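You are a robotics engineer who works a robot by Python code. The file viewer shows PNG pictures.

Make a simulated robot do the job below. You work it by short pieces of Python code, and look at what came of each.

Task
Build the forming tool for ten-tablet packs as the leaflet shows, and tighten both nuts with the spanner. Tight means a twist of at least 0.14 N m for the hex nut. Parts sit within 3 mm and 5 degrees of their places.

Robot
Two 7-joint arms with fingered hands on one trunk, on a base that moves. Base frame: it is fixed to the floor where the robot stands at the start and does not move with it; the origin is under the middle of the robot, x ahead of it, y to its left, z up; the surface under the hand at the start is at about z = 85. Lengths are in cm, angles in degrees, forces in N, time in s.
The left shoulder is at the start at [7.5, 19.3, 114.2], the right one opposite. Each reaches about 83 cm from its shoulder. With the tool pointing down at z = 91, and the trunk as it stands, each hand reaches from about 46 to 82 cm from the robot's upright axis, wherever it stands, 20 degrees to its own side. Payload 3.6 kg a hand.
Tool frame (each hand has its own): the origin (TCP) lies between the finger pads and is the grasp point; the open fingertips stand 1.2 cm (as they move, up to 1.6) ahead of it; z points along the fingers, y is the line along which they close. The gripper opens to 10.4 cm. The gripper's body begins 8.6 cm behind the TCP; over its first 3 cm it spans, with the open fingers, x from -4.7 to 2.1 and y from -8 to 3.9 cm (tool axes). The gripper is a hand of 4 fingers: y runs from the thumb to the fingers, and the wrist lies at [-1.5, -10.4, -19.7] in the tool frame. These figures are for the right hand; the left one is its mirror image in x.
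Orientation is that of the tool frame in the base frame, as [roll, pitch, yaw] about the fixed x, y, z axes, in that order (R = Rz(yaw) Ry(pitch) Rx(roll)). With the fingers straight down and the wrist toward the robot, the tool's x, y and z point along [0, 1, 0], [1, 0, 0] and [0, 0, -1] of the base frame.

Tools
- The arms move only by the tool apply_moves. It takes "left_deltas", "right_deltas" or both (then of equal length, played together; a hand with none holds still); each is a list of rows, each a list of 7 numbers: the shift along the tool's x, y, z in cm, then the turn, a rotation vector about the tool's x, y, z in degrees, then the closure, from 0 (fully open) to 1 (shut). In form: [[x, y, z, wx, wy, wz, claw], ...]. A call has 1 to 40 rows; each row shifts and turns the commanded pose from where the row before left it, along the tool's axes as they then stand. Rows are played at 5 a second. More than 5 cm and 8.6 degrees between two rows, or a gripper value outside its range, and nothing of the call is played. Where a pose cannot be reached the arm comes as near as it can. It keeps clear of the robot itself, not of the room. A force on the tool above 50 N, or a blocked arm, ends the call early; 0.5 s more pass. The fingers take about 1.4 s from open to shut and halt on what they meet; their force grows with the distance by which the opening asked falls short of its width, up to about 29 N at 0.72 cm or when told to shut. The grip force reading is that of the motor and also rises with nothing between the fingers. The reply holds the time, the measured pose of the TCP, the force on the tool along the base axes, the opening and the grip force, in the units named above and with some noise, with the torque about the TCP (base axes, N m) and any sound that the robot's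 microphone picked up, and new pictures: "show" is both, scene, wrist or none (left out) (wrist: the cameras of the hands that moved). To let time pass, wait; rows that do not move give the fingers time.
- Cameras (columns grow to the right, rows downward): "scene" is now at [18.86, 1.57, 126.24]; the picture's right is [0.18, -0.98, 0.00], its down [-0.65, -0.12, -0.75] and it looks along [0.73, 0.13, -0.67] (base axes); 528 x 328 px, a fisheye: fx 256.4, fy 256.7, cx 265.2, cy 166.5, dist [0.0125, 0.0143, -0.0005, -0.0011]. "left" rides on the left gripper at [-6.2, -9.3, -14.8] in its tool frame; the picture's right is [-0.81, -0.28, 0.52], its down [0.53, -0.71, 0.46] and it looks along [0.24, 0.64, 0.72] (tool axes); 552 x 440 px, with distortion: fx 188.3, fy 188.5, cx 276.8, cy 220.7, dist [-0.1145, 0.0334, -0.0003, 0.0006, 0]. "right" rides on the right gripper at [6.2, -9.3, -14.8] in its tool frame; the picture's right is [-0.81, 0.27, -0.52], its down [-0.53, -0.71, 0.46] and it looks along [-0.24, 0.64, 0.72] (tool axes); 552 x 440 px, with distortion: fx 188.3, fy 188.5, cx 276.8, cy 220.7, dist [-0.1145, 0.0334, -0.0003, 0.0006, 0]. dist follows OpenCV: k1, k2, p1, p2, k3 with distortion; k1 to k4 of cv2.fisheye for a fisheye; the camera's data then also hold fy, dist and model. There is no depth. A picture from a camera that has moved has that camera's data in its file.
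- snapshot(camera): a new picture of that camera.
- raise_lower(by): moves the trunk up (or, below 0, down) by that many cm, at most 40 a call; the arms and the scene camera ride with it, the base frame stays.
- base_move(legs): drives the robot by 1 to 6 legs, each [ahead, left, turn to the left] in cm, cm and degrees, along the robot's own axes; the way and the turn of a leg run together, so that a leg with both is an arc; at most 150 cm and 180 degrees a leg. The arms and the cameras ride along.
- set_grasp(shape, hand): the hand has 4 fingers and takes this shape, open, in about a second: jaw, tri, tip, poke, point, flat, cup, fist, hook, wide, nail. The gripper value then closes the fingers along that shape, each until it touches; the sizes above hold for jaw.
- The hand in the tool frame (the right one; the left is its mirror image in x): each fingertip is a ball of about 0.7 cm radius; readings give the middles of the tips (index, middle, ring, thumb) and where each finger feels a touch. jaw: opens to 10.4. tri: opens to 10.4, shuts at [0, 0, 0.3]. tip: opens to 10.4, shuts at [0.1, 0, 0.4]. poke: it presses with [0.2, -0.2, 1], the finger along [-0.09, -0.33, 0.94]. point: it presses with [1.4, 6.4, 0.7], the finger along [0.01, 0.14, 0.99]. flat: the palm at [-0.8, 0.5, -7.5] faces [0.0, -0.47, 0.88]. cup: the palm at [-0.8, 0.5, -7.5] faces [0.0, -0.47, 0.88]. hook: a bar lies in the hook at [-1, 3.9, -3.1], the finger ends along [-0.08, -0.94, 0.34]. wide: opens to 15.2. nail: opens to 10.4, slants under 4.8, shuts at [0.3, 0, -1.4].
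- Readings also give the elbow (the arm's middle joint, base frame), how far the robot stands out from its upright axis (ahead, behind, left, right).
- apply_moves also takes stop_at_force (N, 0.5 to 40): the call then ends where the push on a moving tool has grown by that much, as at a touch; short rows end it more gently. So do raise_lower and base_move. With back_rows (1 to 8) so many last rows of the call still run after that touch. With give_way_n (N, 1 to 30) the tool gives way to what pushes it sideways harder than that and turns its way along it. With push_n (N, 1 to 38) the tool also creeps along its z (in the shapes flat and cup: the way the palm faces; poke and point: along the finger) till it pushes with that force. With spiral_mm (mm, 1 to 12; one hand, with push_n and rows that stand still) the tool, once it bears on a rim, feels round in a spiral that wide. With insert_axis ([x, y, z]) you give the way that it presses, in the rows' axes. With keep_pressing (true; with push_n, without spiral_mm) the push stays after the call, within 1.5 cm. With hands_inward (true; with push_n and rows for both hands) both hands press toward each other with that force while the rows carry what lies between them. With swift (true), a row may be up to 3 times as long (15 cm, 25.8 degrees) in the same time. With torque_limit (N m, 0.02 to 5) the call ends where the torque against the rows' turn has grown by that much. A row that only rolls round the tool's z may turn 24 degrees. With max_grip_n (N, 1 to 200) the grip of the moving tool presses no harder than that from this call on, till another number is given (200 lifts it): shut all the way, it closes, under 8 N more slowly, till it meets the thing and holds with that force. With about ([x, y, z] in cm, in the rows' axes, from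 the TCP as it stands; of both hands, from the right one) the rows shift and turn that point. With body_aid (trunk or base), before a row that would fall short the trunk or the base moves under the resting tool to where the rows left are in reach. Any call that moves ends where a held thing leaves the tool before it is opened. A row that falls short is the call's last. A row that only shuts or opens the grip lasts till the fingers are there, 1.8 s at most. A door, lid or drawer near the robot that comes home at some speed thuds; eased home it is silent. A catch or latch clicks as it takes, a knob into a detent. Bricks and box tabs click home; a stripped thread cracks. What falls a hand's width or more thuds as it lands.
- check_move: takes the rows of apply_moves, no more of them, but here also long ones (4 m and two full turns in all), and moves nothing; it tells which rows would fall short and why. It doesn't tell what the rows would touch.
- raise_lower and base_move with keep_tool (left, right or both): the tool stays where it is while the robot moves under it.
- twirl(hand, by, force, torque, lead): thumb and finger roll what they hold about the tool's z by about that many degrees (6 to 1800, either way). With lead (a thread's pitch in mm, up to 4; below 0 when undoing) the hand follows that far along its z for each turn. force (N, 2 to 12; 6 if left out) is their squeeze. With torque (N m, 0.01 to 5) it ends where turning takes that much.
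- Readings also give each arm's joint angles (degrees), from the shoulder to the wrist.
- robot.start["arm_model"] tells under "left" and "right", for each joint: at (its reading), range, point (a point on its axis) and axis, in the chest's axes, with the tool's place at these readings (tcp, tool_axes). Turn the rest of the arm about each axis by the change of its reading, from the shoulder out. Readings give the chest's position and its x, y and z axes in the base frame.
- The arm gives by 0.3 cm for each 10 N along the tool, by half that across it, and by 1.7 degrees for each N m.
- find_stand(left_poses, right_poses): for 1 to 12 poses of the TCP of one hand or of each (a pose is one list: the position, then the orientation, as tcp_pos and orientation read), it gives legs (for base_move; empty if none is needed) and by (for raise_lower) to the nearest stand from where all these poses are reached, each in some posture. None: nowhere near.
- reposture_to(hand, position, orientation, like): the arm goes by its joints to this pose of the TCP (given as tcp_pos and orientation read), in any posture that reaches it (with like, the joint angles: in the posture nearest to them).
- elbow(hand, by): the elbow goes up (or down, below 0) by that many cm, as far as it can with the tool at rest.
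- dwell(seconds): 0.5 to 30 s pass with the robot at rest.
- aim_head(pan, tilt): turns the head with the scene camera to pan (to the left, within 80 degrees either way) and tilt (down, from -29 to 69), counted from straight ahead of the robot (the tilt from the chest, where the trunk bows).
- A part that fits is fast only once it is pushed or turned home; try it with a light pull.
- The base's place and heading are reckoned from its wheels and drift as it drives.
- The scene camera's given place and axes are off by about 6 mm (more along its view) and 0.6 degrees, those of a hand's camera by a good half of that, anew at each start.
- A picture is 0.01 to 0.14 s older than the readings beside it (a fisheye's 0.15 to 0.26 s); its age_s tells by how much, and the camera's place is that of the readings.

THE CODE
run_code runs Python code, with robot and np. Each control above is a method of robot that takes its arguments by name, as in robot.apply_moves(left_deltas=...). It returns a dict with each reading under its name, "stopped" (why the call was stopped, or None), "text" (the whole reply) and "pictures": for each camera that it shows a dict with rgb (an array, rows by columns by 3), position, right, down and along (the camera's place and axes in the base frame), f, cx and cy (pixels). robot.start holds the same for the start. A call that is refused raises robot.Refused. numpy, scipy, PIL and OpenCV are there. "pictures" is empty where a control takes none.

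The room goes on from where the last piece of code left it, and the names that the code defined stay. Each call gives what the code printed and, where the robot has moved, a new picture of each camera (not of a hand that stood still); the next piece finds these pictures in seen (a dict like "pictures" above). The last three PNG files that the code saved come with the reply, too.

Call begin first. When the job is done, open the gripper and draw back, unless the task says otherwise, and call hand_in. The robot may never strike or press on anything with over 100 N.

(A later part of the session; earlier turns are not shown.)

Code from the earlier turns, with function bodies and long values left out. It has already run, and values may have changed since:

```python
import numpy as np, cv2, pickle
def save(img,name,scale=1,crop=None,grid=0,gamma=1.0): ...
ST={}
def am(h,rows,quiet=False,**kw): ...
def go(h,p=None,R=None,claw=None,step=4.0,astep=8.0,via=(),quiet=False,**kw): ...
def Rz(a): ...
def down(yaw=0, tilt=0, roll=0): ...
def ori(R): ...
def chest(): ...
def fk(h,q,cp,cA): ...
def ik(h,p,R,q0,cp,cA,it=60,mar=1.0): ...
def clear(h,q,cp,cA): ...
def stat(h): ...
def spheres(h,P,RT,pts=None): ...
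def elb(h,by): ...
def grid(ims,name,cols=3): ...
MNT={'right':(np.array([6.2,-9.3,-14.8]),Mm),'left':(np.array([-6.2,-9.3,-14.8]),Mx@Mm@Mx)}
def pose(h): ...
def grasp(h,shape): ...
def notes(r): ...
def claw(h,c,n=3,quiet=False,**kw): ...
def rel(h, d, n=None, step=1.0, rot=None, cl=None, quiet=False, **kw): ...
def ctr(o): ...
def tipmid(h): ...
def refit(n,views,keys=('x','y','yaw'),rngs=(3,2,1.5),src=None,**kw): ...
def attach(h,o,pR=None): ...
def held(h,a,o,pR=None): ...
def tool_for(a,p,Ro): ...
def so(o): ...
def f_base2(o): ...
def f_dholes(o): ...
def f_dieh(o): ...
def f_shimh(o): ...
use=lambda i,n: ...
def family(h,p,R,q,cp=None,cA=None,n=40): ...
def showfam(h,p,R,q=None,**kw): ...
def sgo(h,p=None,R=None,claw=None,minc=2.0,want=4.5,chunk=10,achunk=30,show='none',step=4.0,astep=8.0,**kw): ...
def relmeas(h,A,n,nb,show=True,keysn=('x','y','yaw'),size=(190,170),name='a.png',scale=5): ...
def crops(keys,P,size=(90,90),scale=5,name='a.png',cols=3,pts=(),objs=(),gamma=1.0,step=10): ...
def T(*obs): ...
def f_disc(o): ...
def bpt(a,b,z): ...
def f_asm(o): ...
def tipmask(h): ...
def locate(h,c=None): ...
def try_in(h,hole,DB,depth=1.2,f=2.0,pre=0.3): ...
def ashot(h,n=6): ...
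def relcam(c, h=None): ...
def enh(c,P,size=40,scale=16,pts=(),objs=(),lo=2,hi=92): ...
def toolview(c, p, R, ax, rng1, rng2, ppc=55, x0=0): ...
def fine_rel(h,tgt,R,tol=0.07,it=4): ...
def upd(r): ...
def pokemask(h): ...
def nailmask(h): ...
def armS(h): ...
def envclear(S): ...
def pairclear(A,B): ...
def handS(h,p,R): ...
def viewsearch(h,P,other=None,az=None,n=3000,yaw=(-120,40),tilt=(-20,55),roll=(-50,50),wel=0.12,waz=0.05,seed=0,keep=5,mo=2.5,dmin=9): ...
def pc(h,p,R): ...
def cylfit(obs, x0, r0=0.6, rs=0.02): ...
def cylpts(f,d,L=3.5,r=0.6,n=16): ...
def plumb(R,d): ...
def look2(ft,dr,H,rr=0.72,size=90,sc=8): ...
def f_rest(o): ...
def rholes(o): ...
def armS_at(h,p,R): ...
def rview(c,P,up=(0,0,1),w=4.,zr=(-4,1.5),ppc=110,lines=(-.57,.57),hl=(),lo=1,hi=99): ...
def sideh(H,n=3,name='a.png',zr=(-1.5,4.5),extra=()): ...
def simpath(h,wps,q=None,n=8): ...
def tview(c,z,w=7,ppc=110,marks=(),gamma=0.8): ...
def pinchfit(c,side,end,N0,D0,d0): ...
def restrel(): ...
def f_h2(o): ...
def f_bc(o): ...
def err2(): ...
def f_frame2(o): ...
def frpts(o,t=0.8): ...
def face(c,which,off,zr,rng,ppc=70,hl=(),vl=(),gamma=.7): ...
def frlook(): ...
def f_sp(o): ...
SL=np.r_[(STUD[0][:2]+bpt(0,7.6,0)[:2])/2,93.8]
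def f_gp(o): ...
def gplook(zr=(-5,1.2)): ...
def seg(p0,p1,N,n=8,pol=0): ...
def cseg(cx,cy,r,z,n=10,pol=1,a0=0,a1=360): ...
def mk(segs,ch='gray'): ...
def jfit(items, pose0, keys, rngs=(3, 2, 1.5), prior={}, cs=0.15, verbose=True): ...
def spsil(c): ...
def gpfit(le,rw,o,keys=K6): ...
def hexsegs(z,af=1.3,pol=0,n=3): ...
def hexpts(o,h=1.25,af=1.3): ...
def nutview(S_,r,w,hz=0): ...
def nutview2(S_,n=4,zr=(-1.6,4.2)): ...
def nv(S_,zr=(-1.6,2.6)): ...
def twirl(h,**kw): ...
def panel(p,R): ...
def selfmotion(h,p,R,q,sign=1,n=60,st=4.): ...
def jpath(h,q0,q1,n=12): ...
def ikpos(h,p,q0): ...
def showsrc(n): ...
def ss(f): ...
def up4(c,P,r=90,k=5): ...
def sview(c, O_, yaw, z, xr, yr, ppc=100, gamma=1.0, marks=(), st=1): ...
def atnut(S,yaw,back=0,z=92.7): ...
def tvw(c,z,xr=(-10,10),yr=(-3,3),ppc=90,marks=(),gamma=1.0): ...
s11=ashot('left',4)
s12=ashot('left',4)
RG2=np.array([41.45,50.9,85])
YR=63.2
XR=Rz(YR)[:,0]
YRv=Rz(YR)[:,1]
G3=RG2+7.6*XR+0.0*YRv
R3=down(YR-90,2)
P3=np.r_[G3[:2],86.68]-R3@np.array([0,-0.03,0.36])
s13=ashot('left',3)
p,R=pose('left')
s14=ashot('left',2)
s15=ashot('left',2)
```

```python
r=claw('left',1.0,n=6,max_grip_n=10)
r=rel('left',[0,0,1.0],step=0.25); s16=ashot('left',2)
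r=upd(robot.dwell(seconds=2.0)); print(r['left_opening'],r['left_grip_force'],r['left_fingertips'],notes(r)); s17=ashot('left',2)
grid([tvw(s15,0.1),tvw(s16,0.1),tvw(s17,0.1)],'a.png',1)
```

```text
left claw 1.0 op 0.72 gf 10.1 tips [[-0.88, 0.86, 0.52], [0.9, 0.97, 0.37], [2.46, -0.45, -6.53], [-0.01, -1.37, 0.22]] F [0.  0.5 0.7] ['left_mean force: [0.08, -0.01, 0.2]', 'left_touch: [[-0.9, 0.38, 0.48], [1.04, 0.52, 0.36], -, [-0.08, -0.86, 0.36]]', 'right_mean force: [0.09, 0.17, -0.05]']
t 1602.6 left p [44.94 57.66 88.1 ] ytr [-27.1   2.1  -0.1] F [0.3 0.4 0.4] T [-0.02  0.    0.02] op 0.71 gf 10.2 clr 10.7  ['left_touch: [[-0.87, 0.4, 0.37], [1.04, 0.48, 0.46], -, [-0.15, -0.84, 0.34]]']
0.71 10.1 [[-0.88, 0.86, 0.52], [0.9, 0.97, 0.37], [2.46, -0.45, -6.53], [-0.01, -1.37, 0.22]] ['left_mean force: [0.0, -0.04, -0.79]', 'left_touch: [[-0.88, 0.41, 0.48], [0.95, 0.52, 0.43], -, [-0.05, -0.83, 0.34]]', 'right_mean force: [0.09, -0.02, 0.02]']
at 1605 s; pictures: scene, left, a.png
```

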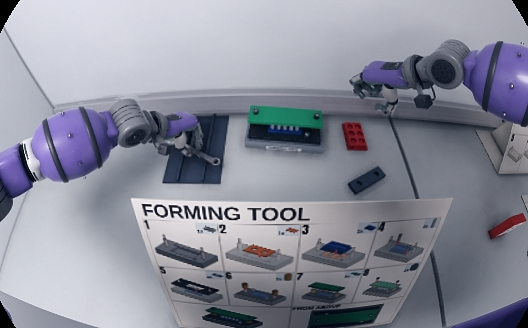

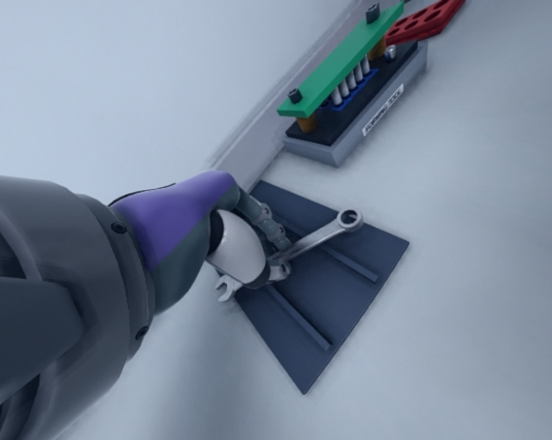

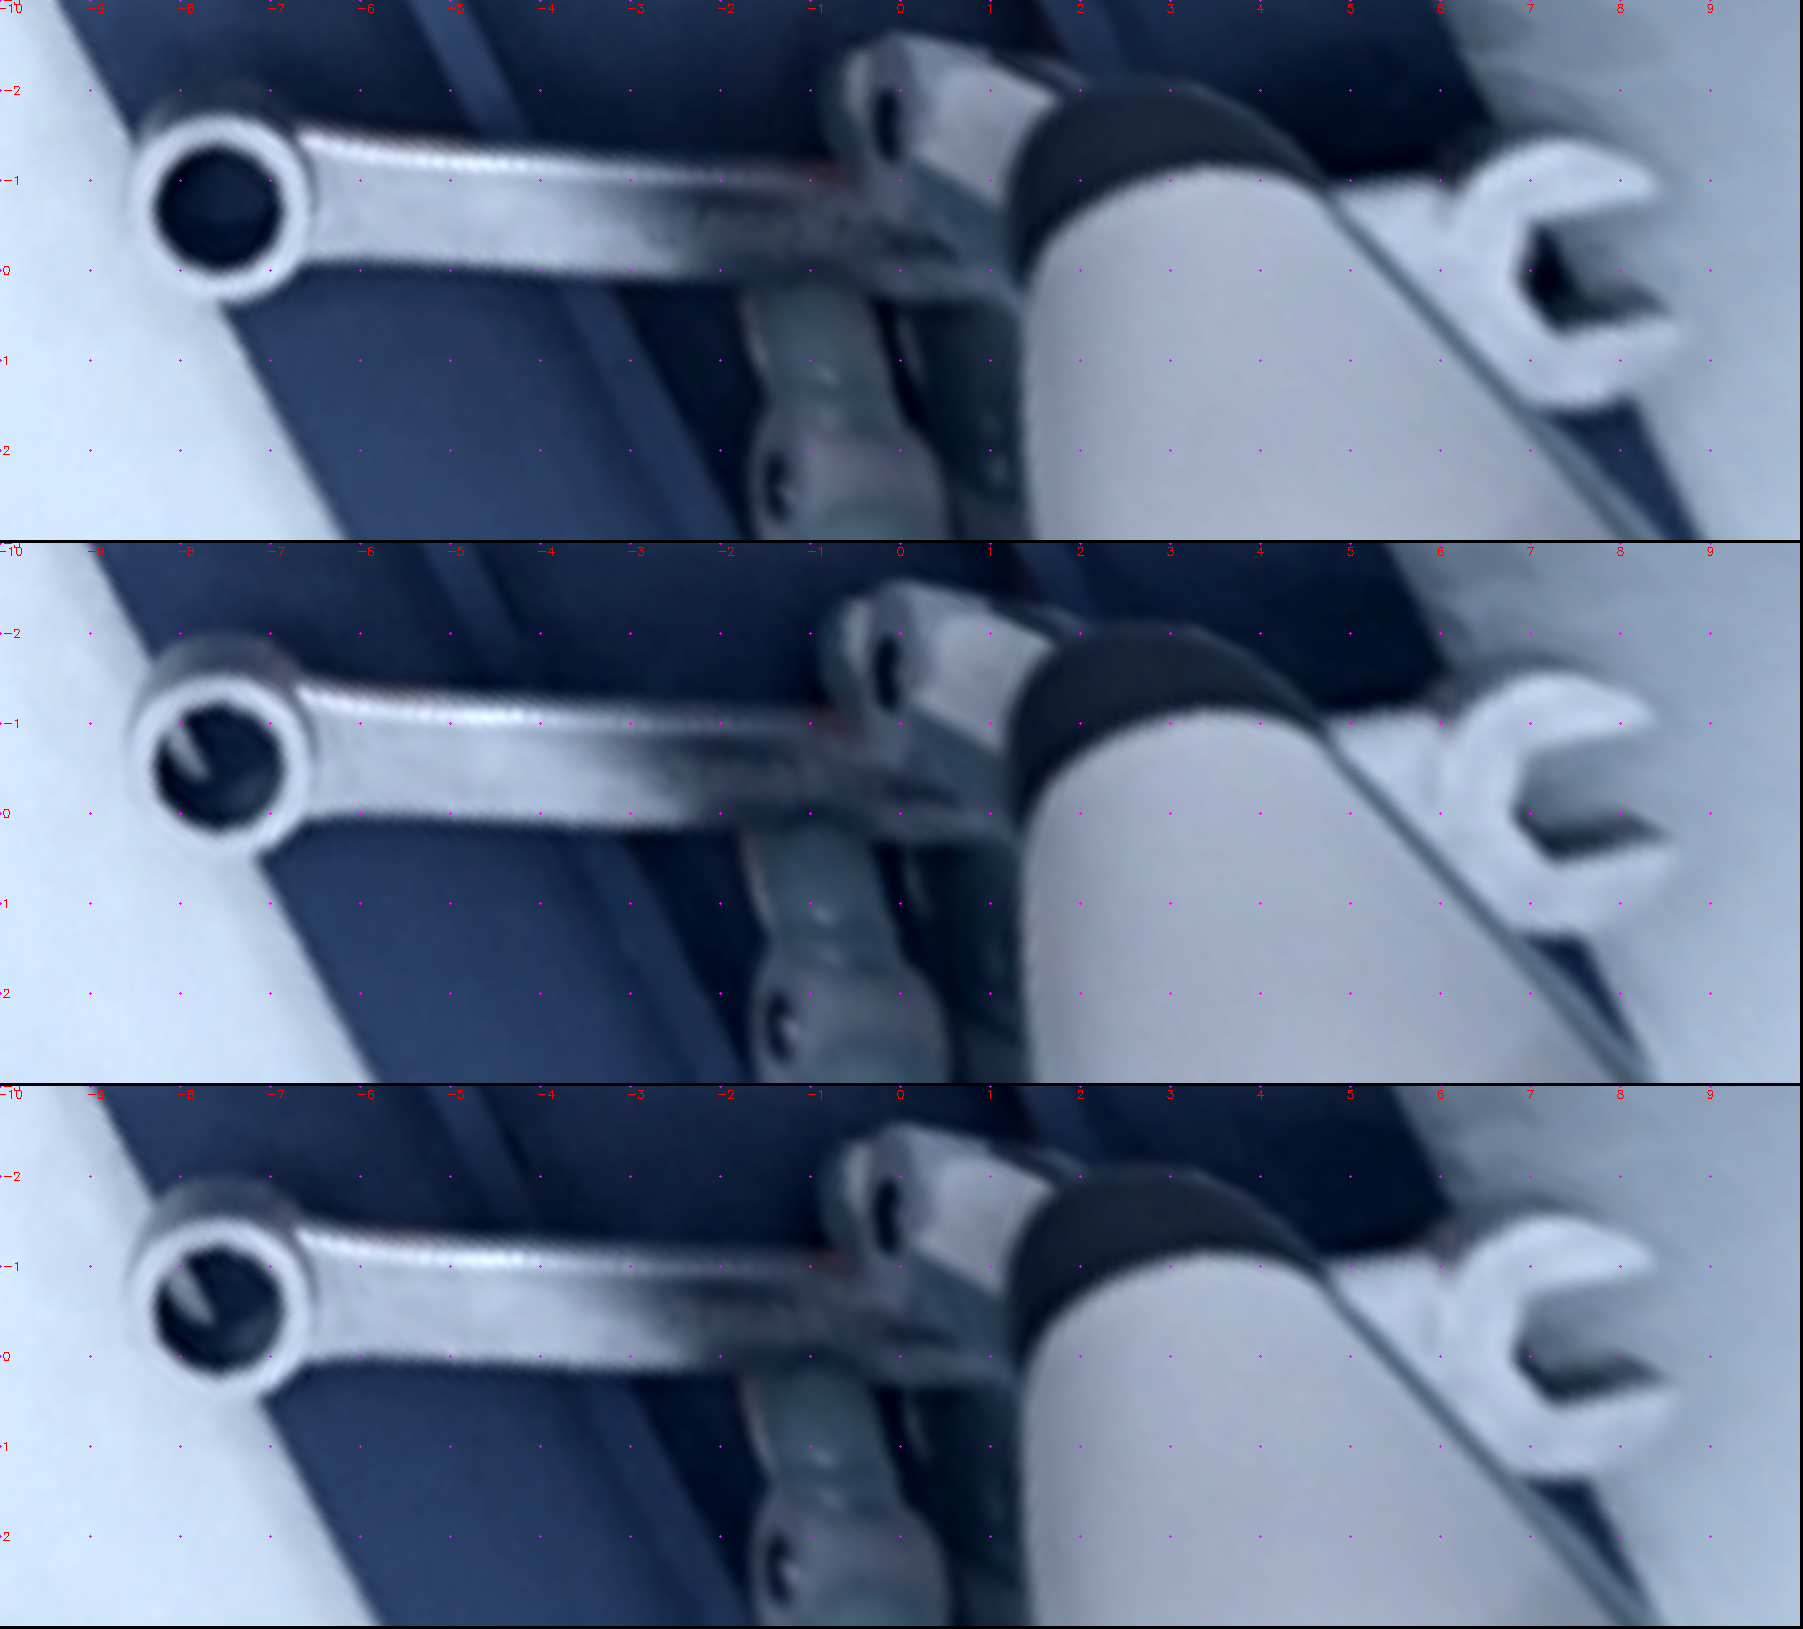

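```python
JT=np.array([7.56,-0.19,0.37]); JA=12.0   # seat centre (mid plane) in the tool frame; jaw direction is JA deg left of tool x
def jawpose(S,az,back=0,z=93.65,tilt=2,roll=0,side=0):
    R=down(az-90-JA,tilt,roll); d=Rz(az)[:,0]; n=Rz(az)[:,1]
    return np.r_[S[:2],z]-back*d+side*n-R@JT,R
pa,Ra=jawpose(SL,35.6,2.4,96)
simpath('left',[((45,58,96),down(-35,2)),((44,56,97),down(-66,2)),(pa,Ra),jawpose(SL,35.6),jawpose(SL,0)],n=6)
OL=armS_at('left',*jawpose(SL,35.6))
print('low'); vA=viewsearch('right',SL+[0,0,-.4],other=OL,yaw=(-30,120),wel=0.2,n=6000)
print('high'); vB=viewsearch('right',SL+[0,0,-.4],other=OL,yaw=(-30,120),wel=-0.15,n=6000)
```

```text
[45 58 96] [-35.   2.  -0.] q [ 93.  58. -89. 102.  71. -42.  13.] clr 10.9 err 0.00 min|q6| 37 el [ 14.  83. 121.]
   [44 56 97] [-66.   2.   0.] q [ 93.  54. -85.  91. 104. -50. -40.] clr 12.1 err 0.00 min|q6| 41 el [ 16.  81. 121.]
   [43.7 37.3 96.4] [-66.   2.   0.] q [ 96.  30. -92.  91.  85. -44.  -9.] clr 8.8 err 0.00 min|q6| 44 el [ 24.  71. 120.]
   [45.7 38.7 94. ] [-66.   2.   0.] q [ 94.  29. -91.  84.  89. -43. -17.] clr 8.8 err 0.01 min|q6| 43 el [ 24.  71. 119.]
   [45.1 43.3 94. ] [-102.    2.    0.] q [ 91.  25. -82.  64. 113. -69. -74.] clr 7.1 err 0.00 min|q6| 46 el [ 24.  69. 117.]
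ik [ 96.  29. -94.  84.  91. -41. -17.] 0.0 9.1
low
sc 26.2 p [59.5 28.4 98.9] o [ 79.  34. -47.] L 23.9 el 11 az 65 clr 5.0 pair 5.2 [ 80.  42. -83.  76.  36.  13.  -3.]
sc 26.2 p [57.9 29.9 97.6] o [ 70.  30. -37.] L 23.0 el 16 az 58 clr 5.1 pair 3.3 [ 80.  42. -82.  82.  35.  -2.   4.]
sc 28.6 p [55.1 26.5 96.2] o [ 29.  -2. -25.] L 19.9 el 44 az 40 clr 12.9 pair 3.2 [ 126.   17. -141.   85.   56.  -37.   60.]
sc 28.8 p [47.5 25.4 99.4] o [ 18.  28. -33.] L 24.2 el 23 az 20 clr 4.0 pair 3.7 [ 121.   25. -139.  117.   10.  -86.  105.]
sc 29.1 p [ 59.   34.7 105. ] o [ 89.  32. -45.] L 23.1 el 30 az 65 clr 9.3 pair 5.4 [ 112.   34. -124.   76.   64.   25.   -5.]
high
sc 12.6 p [ 50.8  27.6 100.2] o [-10. -18. -10.] L 23.5 el 73 az 46 clr 13.3 pair 3.8 [ 126.   16. -131.   73.   97.  -61.   61.]
sc 12.8 p [ 53.6  28.9 104.9] o [ -0. -16. -26.] L 24.5 el 78 az 11 clr 14.3 pair 3.8 [ 130.    3. -137.   63.  100.  -66.   44.]
sc 13.0 p [ 52.8  28.3 101.4] o [-11.   7.  -7.] L 22.7 el 64 az 23 clr 12.6 pair 2.6 [ 124.   23. -124.   93.   55.  -65.   95.]
sc 13.2 p [54.6 28.7 98.6] o [-26. -10.  13.] L 23.6 el 70 az 73 clr 10.0 pair 2.7 [ 115.   28. -114.   80.   71.  -56.   94.]
sc 13.3 p [55.1 26.5 96.2] o [ 29.  -2. -25.] L 19.9 el 44 az 40 clr 12.9 pair 3.2 [ 126.   17. -141.   85.   56.  -37.   60.]
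at 1605 s; pictures: none, as the robot has not moved
```

```python
go('left',(45,58,96),down(-35,2),step=1.5,astep=4,quiet=True)
sgo('left',(44,56,97),down(-66,2),step=2,astep=4); elb('left',3)
sgo('left',pa,Ra,step=2,astep=4)
upd(robot.dwell(seconds=.5)); s18=ashot('left',3)
save(tvw(s18,0.05),'a.png')
for P_,o_ in [((55,24,97),(55,22,-35)),((56,27,97.5),(62,26,-37)),((52,13,93.5),(50,16,-36))]:
    R_=down(*o_); t_,M_=MNT['right']; c_=np.array(P_)+R_@t_; d=SL-c_; L=np.linalg.norm(d); dc=M_.T@R_.T@d
    print(P_,pc('right',P_,R_),'cam',c_.round(1),'L %.1f el %.0f az %.0f'%(L,np.degrees(np.arcsin(-d[2]/L)),np.degrees(np.arctan2(d[1],d[0]))),(dc[:2]/dc[2]).round(2))
```

```text
left at [43.98 56.05 97.01] [-66.1   2.   -0.1] q [ 93.  53. -85.  90. 105. -50. -40.] clear 14.5 op 0.65 F [-0.3 -0.5 -0.8]
left q [103.  53. -99.  90. 113. -44. -43.] clear 14.5 el [ 16.9  81.  123. ]
left at [43.62 37.35 96.39] [-66.6   2.2   0.3] q [ 107.   29. -108.   91.   94.  -33.   -8.] clear 10.3 op 0.72 F [ 1.  -0.1 -1.3]
(55, 24, 97) (4.5, 2.8, 4.1, np.float64(0.0)) cam [ 37.1  22.1 101.5] L 26.2 el 17 az 52 [-0.39 -0.59]
(56, 27, 97.5) (3.3, 2.6, 3.3, np.float64(0.0)) cam [ 38.2  23.  100.7] L 24.6 el 16 az 53 [-0.4  -0.45]
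(52, 13, 93.5) (12.0, 2.0, 6.9, np.float64(0.01)) cam [34.3 13.2 98.9] L 34.3 el 8 az 58 [-0.24 -1.04]
at 1613 s; pictures: scene, left, a.png
```

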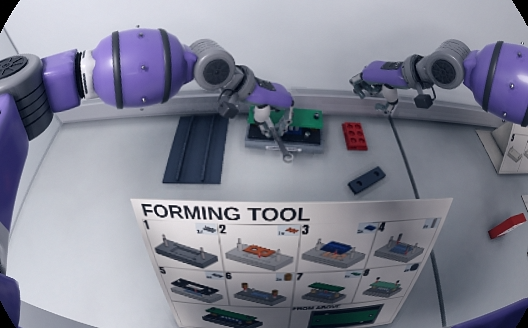

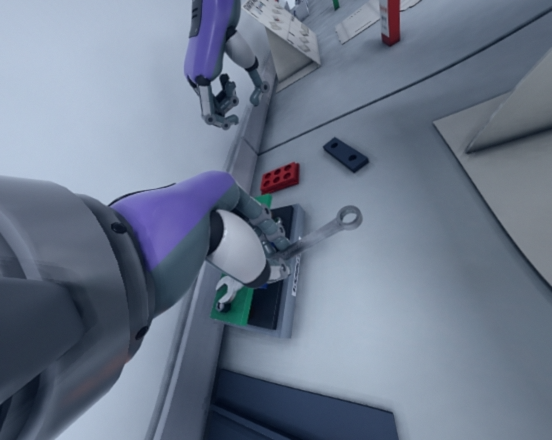

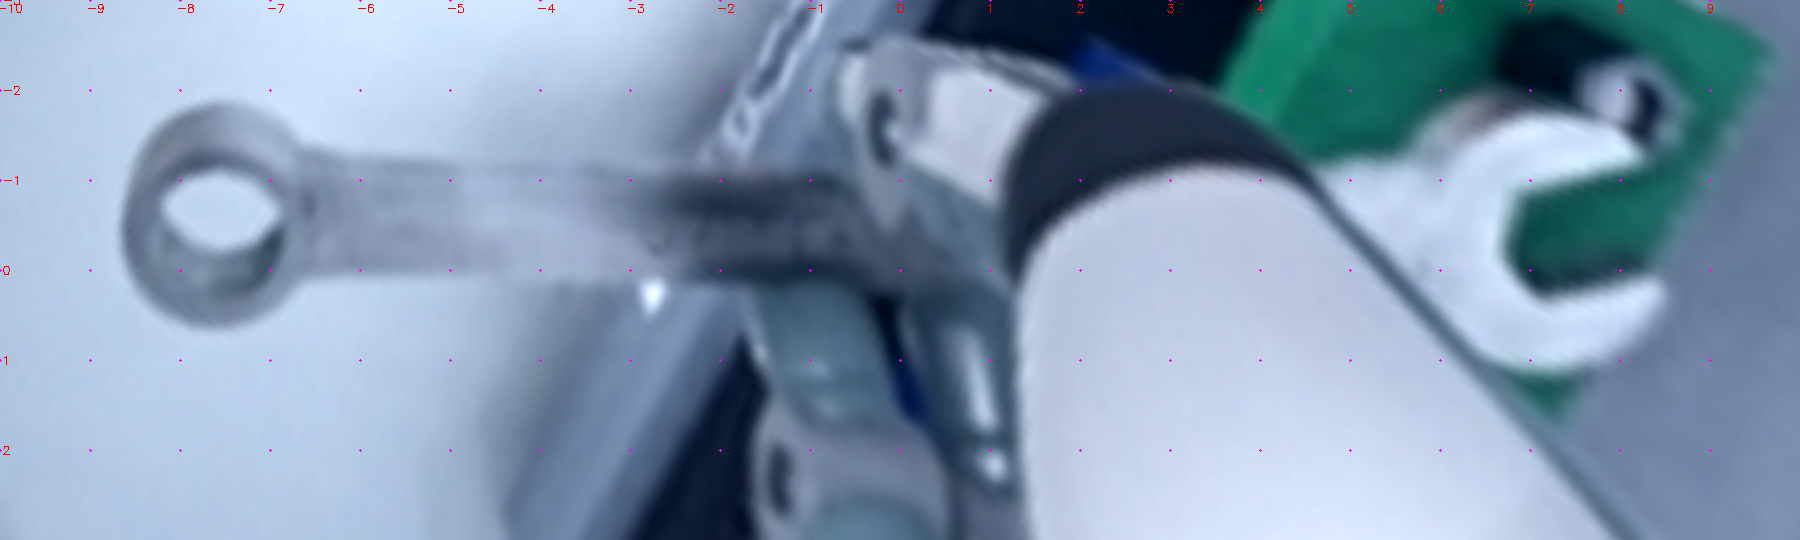

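```python
def los(cp,P,S):
    d=P-cp; t=np.clip(((S[:,:3]-cp)@d)/(d@d),0,1); return float((np.linalg.norm(cp+t[:,None]*d-S[:,:3],axis=1)-S[:,3]).min())
def viewsearch2(h,P,other,n=12000,yaw=(-40,170),tilt=(-40,60),roll=(-70,70),wel=0.12,keep=6,mo=2.5,seed=0,elr=(5,90)):
    rs=np.random.RandomState(seed); t,M=MNT[h]; P=np.asarray(P,float); cand=[]
    for i in range(n):
        o=[rs.uniform(*yaw),rs.uniform(*tilt),rs.uniform(*roll)]; R=down(*o)
        a=rs.uniform(0.15,1.1)*(1 if h=='left' else -1); b=rs.uniform(-0.9,0.9)
        if np.hypot(a,b)>1.15: continue
        d=R@M@np.array([a,b,1]); d/=np.linalg.norm(d); L=rs.uniform(10,28); cp=P-L*d; p=cp-R@t
        el=np.degrees(np.arcsin(-d[2])); A=np.degrees(np.arctan2(d[1],d[0]))
        if not elr[0]<el<elr[1] or los(cp,P,other)<0.3: continue
        S=handS(h,p,R)
        if envclear(S)<0.8 or pairclear(S,other)<mo: continue
        cand.append((L+wel*el,p,o,L,el,A))
    cand.sort(key=lambda x:x[0]); out=[]; cp,cA=chest(); q0=np.array(ST[h+'_joint angles']); print(len(cand))
    for sc,p,o,L,el,A in cand[:120]:
        q,e=ik(h,p,down(*o),q0,cp,cA,mar=4)
        if e>0.1: continue
        PP,RT,pts,axs=fk(h,q,cp,cA); S=spheres(h,PP,RT,pts); c=clear(h,q,cp,cA)
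        if c<3.5 or envclear(S)<0.8 or pairclear(S,other)<mo: continue
        out.append((p,o)); print('sc %.1f p'%sc,p.round(1),'o',np.round(o),'L %.1f el %.0f az %.0f clr %.1f pair %.1f env %.1f'%(L,el,A,c,pairclear(S,other),envclear(S)),q.round())
        if len(out)>=keep: break
    return out
stat('right')
vA=viewsearch2('right',SL+[0,0,-.4],OL,wel=0.1,n=30000,elr=(5,45)); vB=viewsearch2('right',SL+[0,0,-.4],OL,wel=-0.1,n=30000,elr=(45,90))
```

```text
right q [ 124.   58. -123.  100.   87.  -29.   -3.] clear 13.2 el [ 15.6  -5.4 129.5]
66
sc 23.7 p [52.6 24.2 97.8] o [ 30.  15. -41.] L 21.3 el 23 az 33 clr 8.0 pair 3.5 env 4.4 [ 123.   22. -143.  104.   15.  -65.   89.]
sc 24.6 p [43.1 25.1 94.1] o [ -3.  12. -27.] L 22.3 el 23 az 11 clr 5.3 pair 3.3 env 1.9 [ 121.   15. -138.  111.   42.  -83.  110.]
sc 24.6 p [50.2 22.9 97.5] o [ 19.  18. -35.] L 22.1 el 25 az 29 clr 7.2 pair 4.8 env 4.2 [ 124.   23. -142.  109.   20.  -72.   98.]
sc 25.1 p [45.9 23.8 99.1] o [ 12.  20. -43.] L 22.9 el 22 az 17 clr 4.4 pair 3.6 env 5.5 [ 123.   14. -141.  113.   30.  -92.  102.]
sc 25.1 p [ 47.2  26.  100.7] o [  6.  21. -36.] L 22.0 el 32 az 11 clr 6.7 pair 3.0 env 7.0 [ 128.   11. -140.  110.   38.  -87.  107.]
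sc 27.2 p [47.5 23.9 99.1] o [ 16.  26. -30.] L 24.8 el 24 az 24 clr 4.7 pair 5.1 env 5.9 [ 123.   27. -140.  117.   12.  -81.  105.]
73
sc 14.3 p [ 51.1  27.3 101.1] o [-20. -35. -23.] L 22.3 el 80 az 112 clr 8.3 pair 4.3 env 2.1 [ 112.   -4. -130.   22.  113.  -88.   30.]
sc 14.7 p [51.3 26.4 98.1] o [-12. -31. -10.] L 21.9 el 72 az 86 clr 10.2 pair 4.6 env 2.5 [ 117.   11. -127.   49.  110.  -71.   41.]
sc 15.1 p [ 52.7  27.7 104. ] o [ -5. -22. -30.] L 23.1 el 81 az 15 clr 13.0 pair 3.6 env 1.7 [ 125.   -0. -137.   53.  104.  -74.   37.]
sc 15.2 p [ 58.8  49.6 106.3] o [ 97.   9. -26.] L 22.6 el 74 az 46 clr 6.7 pair 4.9 env 1.6 [104.   2. -88.  37. 124. -49. -84.]
sc 15.6 p [ 46.   29.6 104.9] o [-28. -38. -33.] L 24.2 el 86 az -8 clr 11.2 pair 4.1 env 5.4 [ 120.   -3. -132.   38.  116.  -96.   41.]
sc 15.6 p [51.9 24.8 99.8] o [-13. -35. -17.] L 22.8 el 72 az 99 clr 9.1 pair 6.5 env 1.4 [ 114.    4. -128.   33.  113.  -81.   29.]
at 1613 s; pictures: none, as the robot has not moved
```

```python
PO=np.array([51.2,25.8,98.5]); RO=down(-12,-31,-10)
w1=((49,18,101),down(15,-12,-10))
simpath('right',[w1,(PO,RO)],n=6); print(pc('right',*w1),pc('right',PO,RO))
sgo('right',*w1); sgo('right',PO,RO)
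def two(S,zl,zj=None,w=7,ppc=125,n=4,az=35.6,name='a.png'):
    upd(robot.dwell(seconds=.5)); l=ashot('left',n); r=ashot('right',n)
    grid([sview(c,S,az,z,(-w*.65,w*.35),(-w/3,w/3),ppc,gamma=.75,marks=[(0,0)]) for z in ([zl] if zj is None else [zl,zj]) for c in (l,r)],name,2); return l,r
l_,r_=two(SL,94.25,96.3)
```

```text
[ 49  18 101] [ 15. -12. -10.] q [ 127.   41. -124.   92.   79.  -52.   39.] clr 13.1 err 0.00 min|q6| 32 el [ 22.   1. 133.]
   [51.2 25.8 98.5] [-12. -31. -10.] q [ 115.   14. -119.   51.  103.  -74.   42.] clr 9.8 err 0.01 min|q6| 56 el [ 28.  15. 128.]
(10.9, 5.9, 15.6, np.float64(0.0)) (3.9, 1.8, 10.5, np.float64(0.0))
right at [ 48.68  18.11 100.98] [ 14.9 -12.3  -9.9] q [ 127.   41. -125.   93.   80.  -52.   39.] clear 14.3 op 2.83 F [-0.9  0.  -0.5]
right at [51.26 25.73 98.54] [-11.8 -30.9  -9.9] q [ 114.   14. -118.   50.  101.  -75.   42.] clear 9.6 op 2.83 F [-0.1  1.8 -0.3]
at 1617 s; pictures: scene, right, a.png
```

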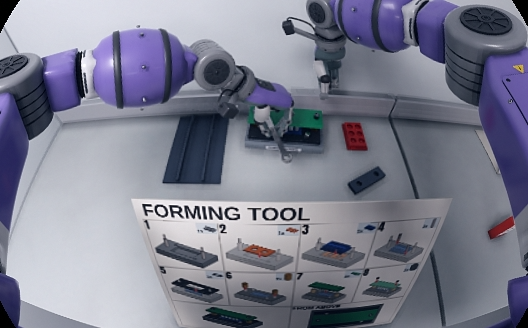

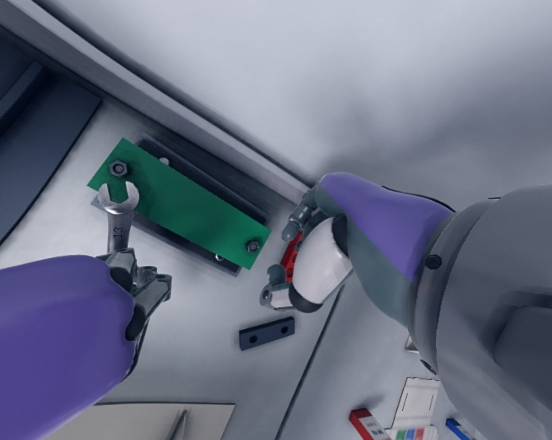

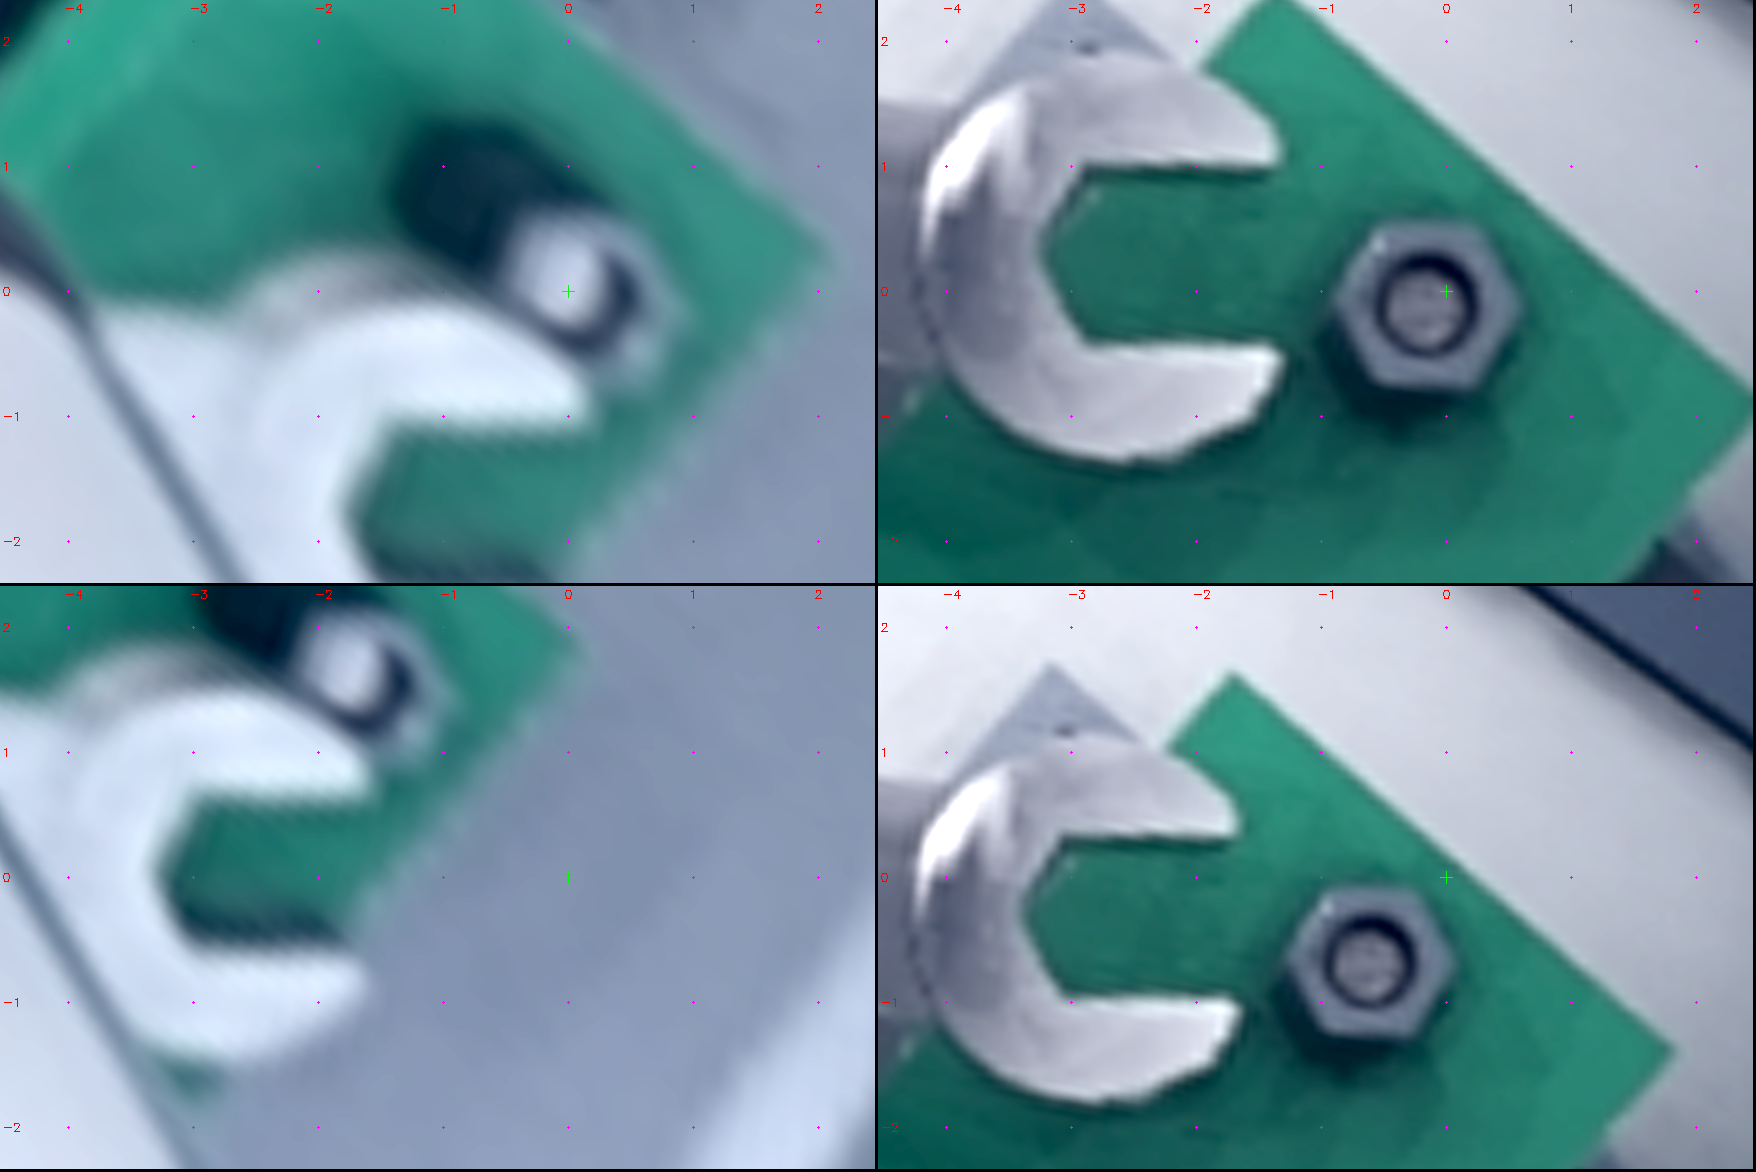

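```python
D=Rz(35.6)[:,0]; N=Rz(35.6)[:,1]
r=rel('left',np.array([0,0,-2.2])+0.15*N+0.3*D,step=0.25,stop_at_force=3)
l_,r_=two(SL,94.25,93.9,w=6,ppc=145)
```

```text
t 1619.5 left p [43.83 37.67 93.98] ytr [-66.6   2.1   0.3] F [ 0.3 -0.5 -0.8] T [ 0.01 -0.01 -0.01] op 0.68 gf 10.2 clr 9.7  ['left_touch: [[-0.88, 0.34, 0.33], [0.87, 0.52, 0.41], -, [-0.16, -0.92, 0.26]]']
at 1620 s; pictures: scene, left, a.png
```

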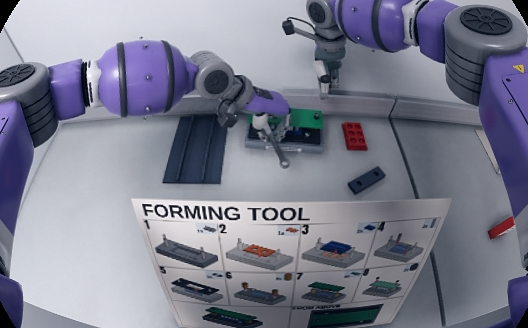

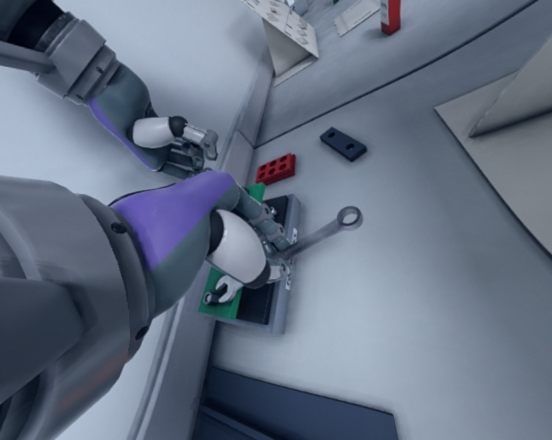

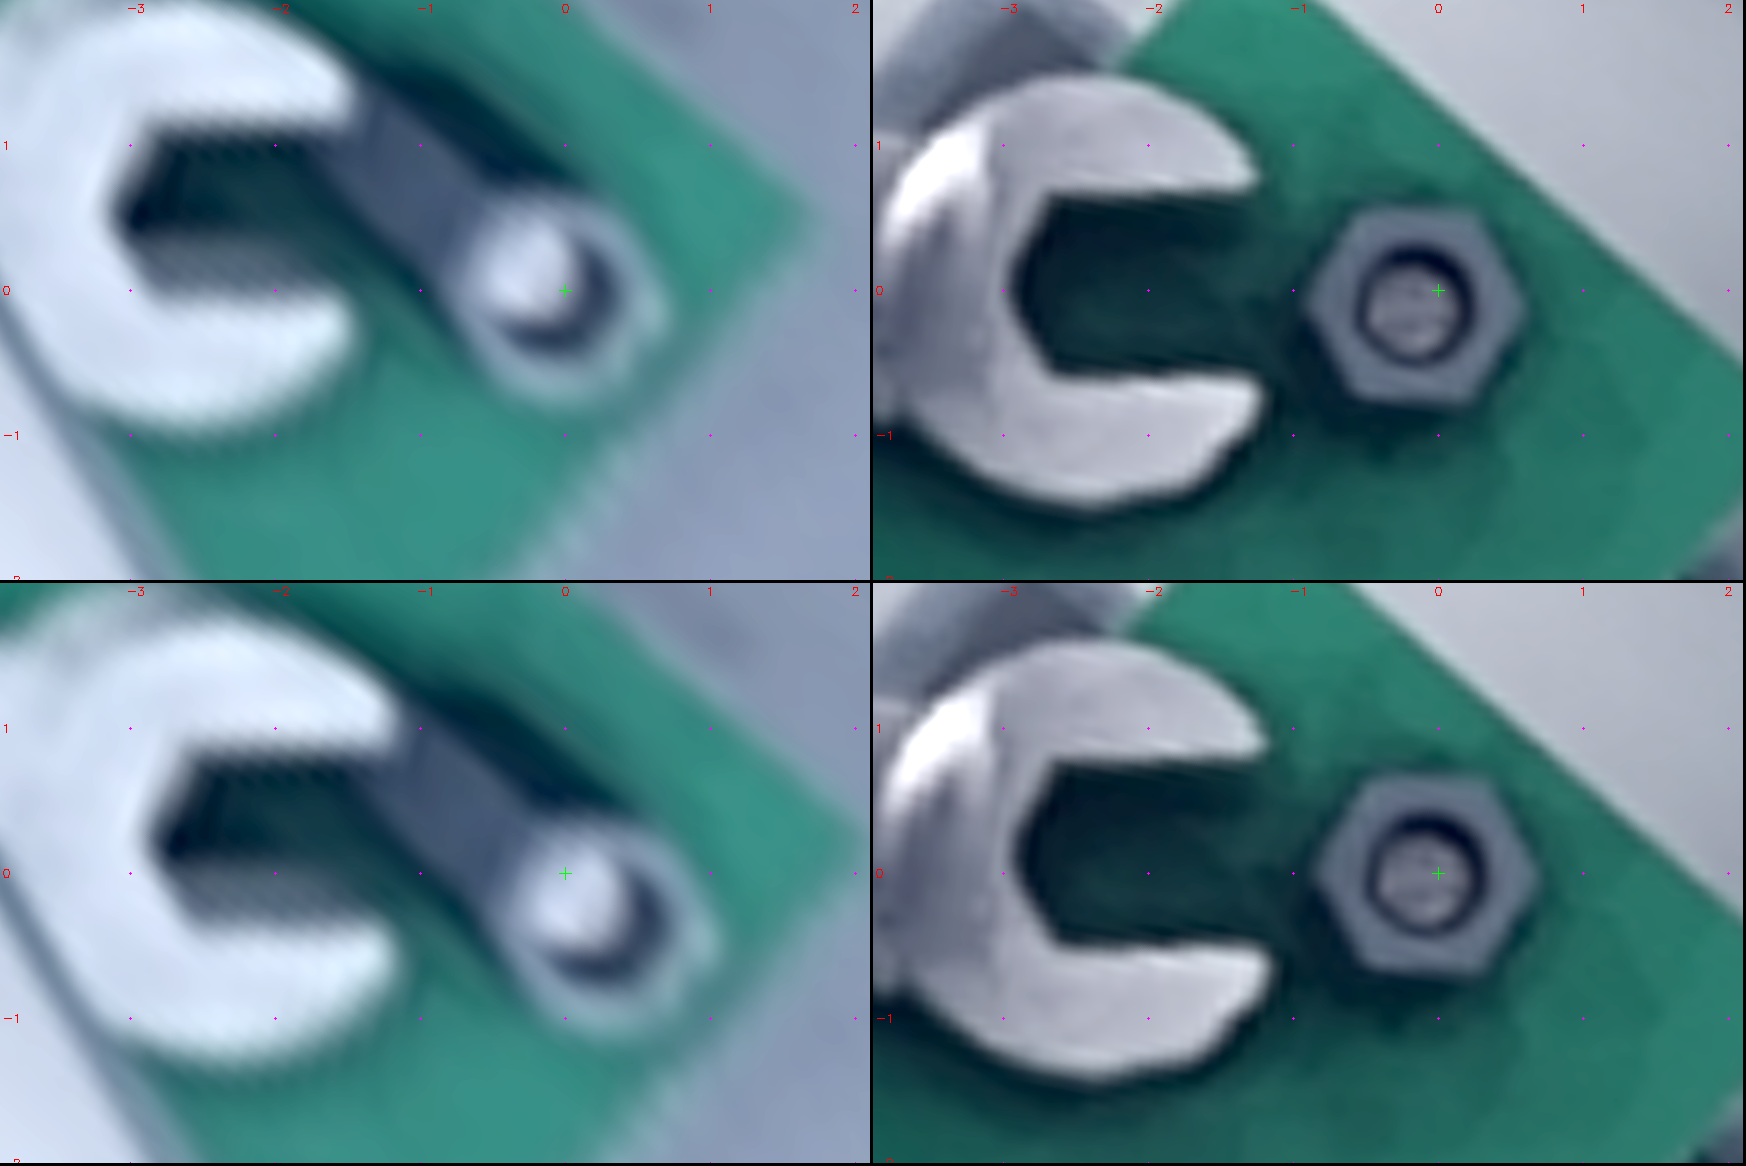

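```python
def jmove(dd=0,dn=0,dz=0,rot=0,n=None,step=0.1,az=None,**kw):
    # move the jaw seat by dd along the jaw, dn to its left, dz up and turn by rot (deg, ccw from above) about it
    p,R=pose('left'); a=ori(R)[0]+90+JA if az is None else az; d=dd*Rz(a)[:,0]+dn*Rz(a)[:,1]+np.array([0,0,dz])
    if n is None: n=max(2,int(np.ceil(max(np.linalg.norm(d)/step,abs(rot)/1.0))))
    rows=[]; Rk=R.copy()
    for i in range(n):
        rows.append(list(Rk.T@d/n)+list(Rk.T@np.array([0,0,rot/n]))+[1.0]); Rk=Rz(rot/n)@Rk
    return am('left',rows,about=[float(x) for x in JT],**kw)
r=jmove(0.5,-0.27,0,-1.5,stop_at_force=3)
l_,r_=two(SL,94.25,93.9,w=5,ppc=170)
```

```text
t 1621.5 left p [44.41 37.97 94.05] ytr [-68.2   2.2   0.4] F [-0.1 -0.9 -0.4] T [ 0.03 -0.01  0.  ] op 0.68 gf 9.9 clr 9.8  ['left_touch: [[-0.94, 0.36, 0.41], [0.89, 0.47, 0.39], -, [-0.11, -0.87, 0.32]]']
at 1622 s; pictures: scene, left, a.png
```

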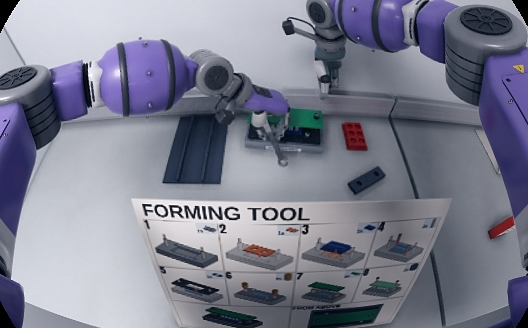

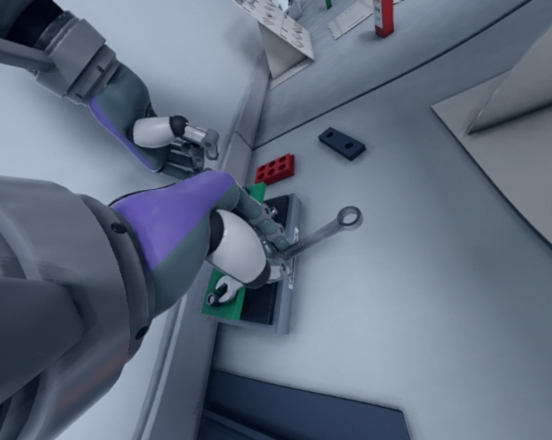

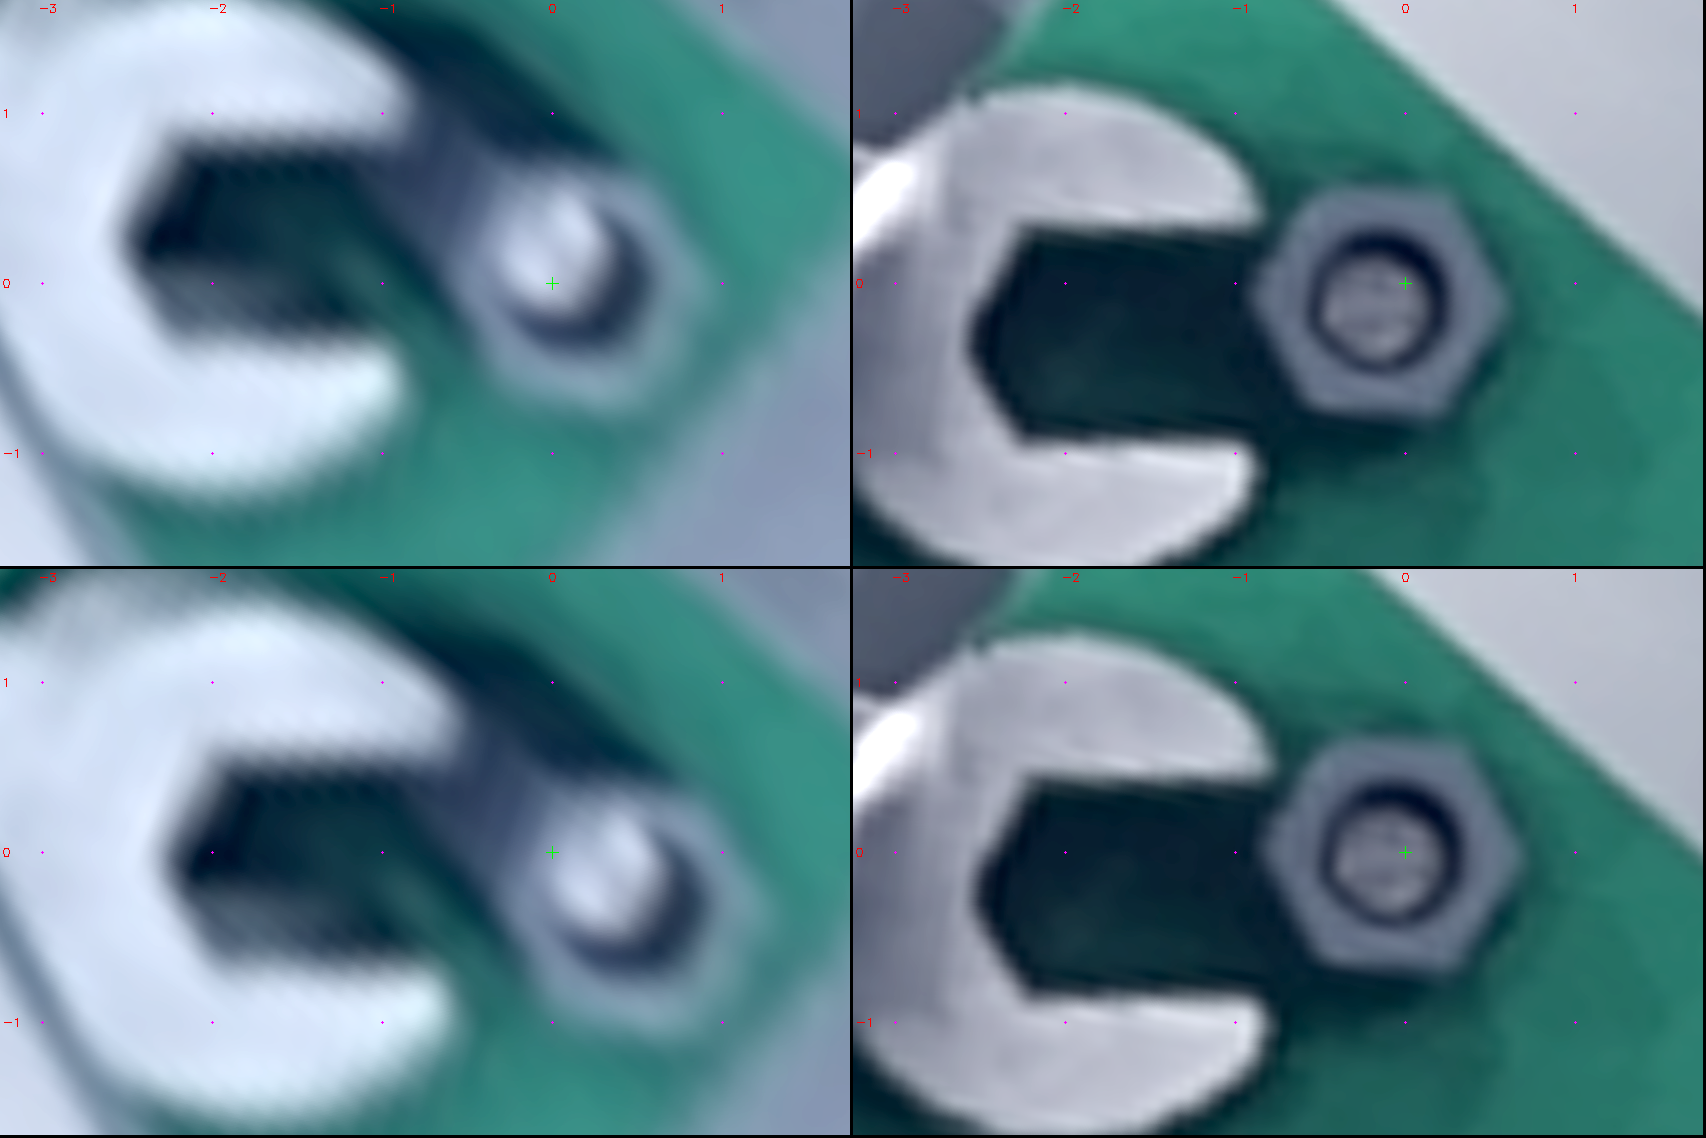

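```python
r=jmove(0.25,0.09,0,-1.6,n=4,stop_at_force=3)
l_,r_=two(SL,94.25,93.9,w=5,ppc=170)
```

```text
t 1623.1 left p [44.35 38.33 94.01] ytr [-69.4   2.2   0.3] F [ 0.7  0.7 -1.4] T [ 0.03 -0.   -0.02] op 0.68 gf 10.1 clr 9.9  ['left_touch: [[-0.88, 0.45, 0.45], [0.86, 0.56, 0.34], -, [-0.11, -0.84, 0.29]]']
at 1624 s; pictures: scene, left, a.png
```

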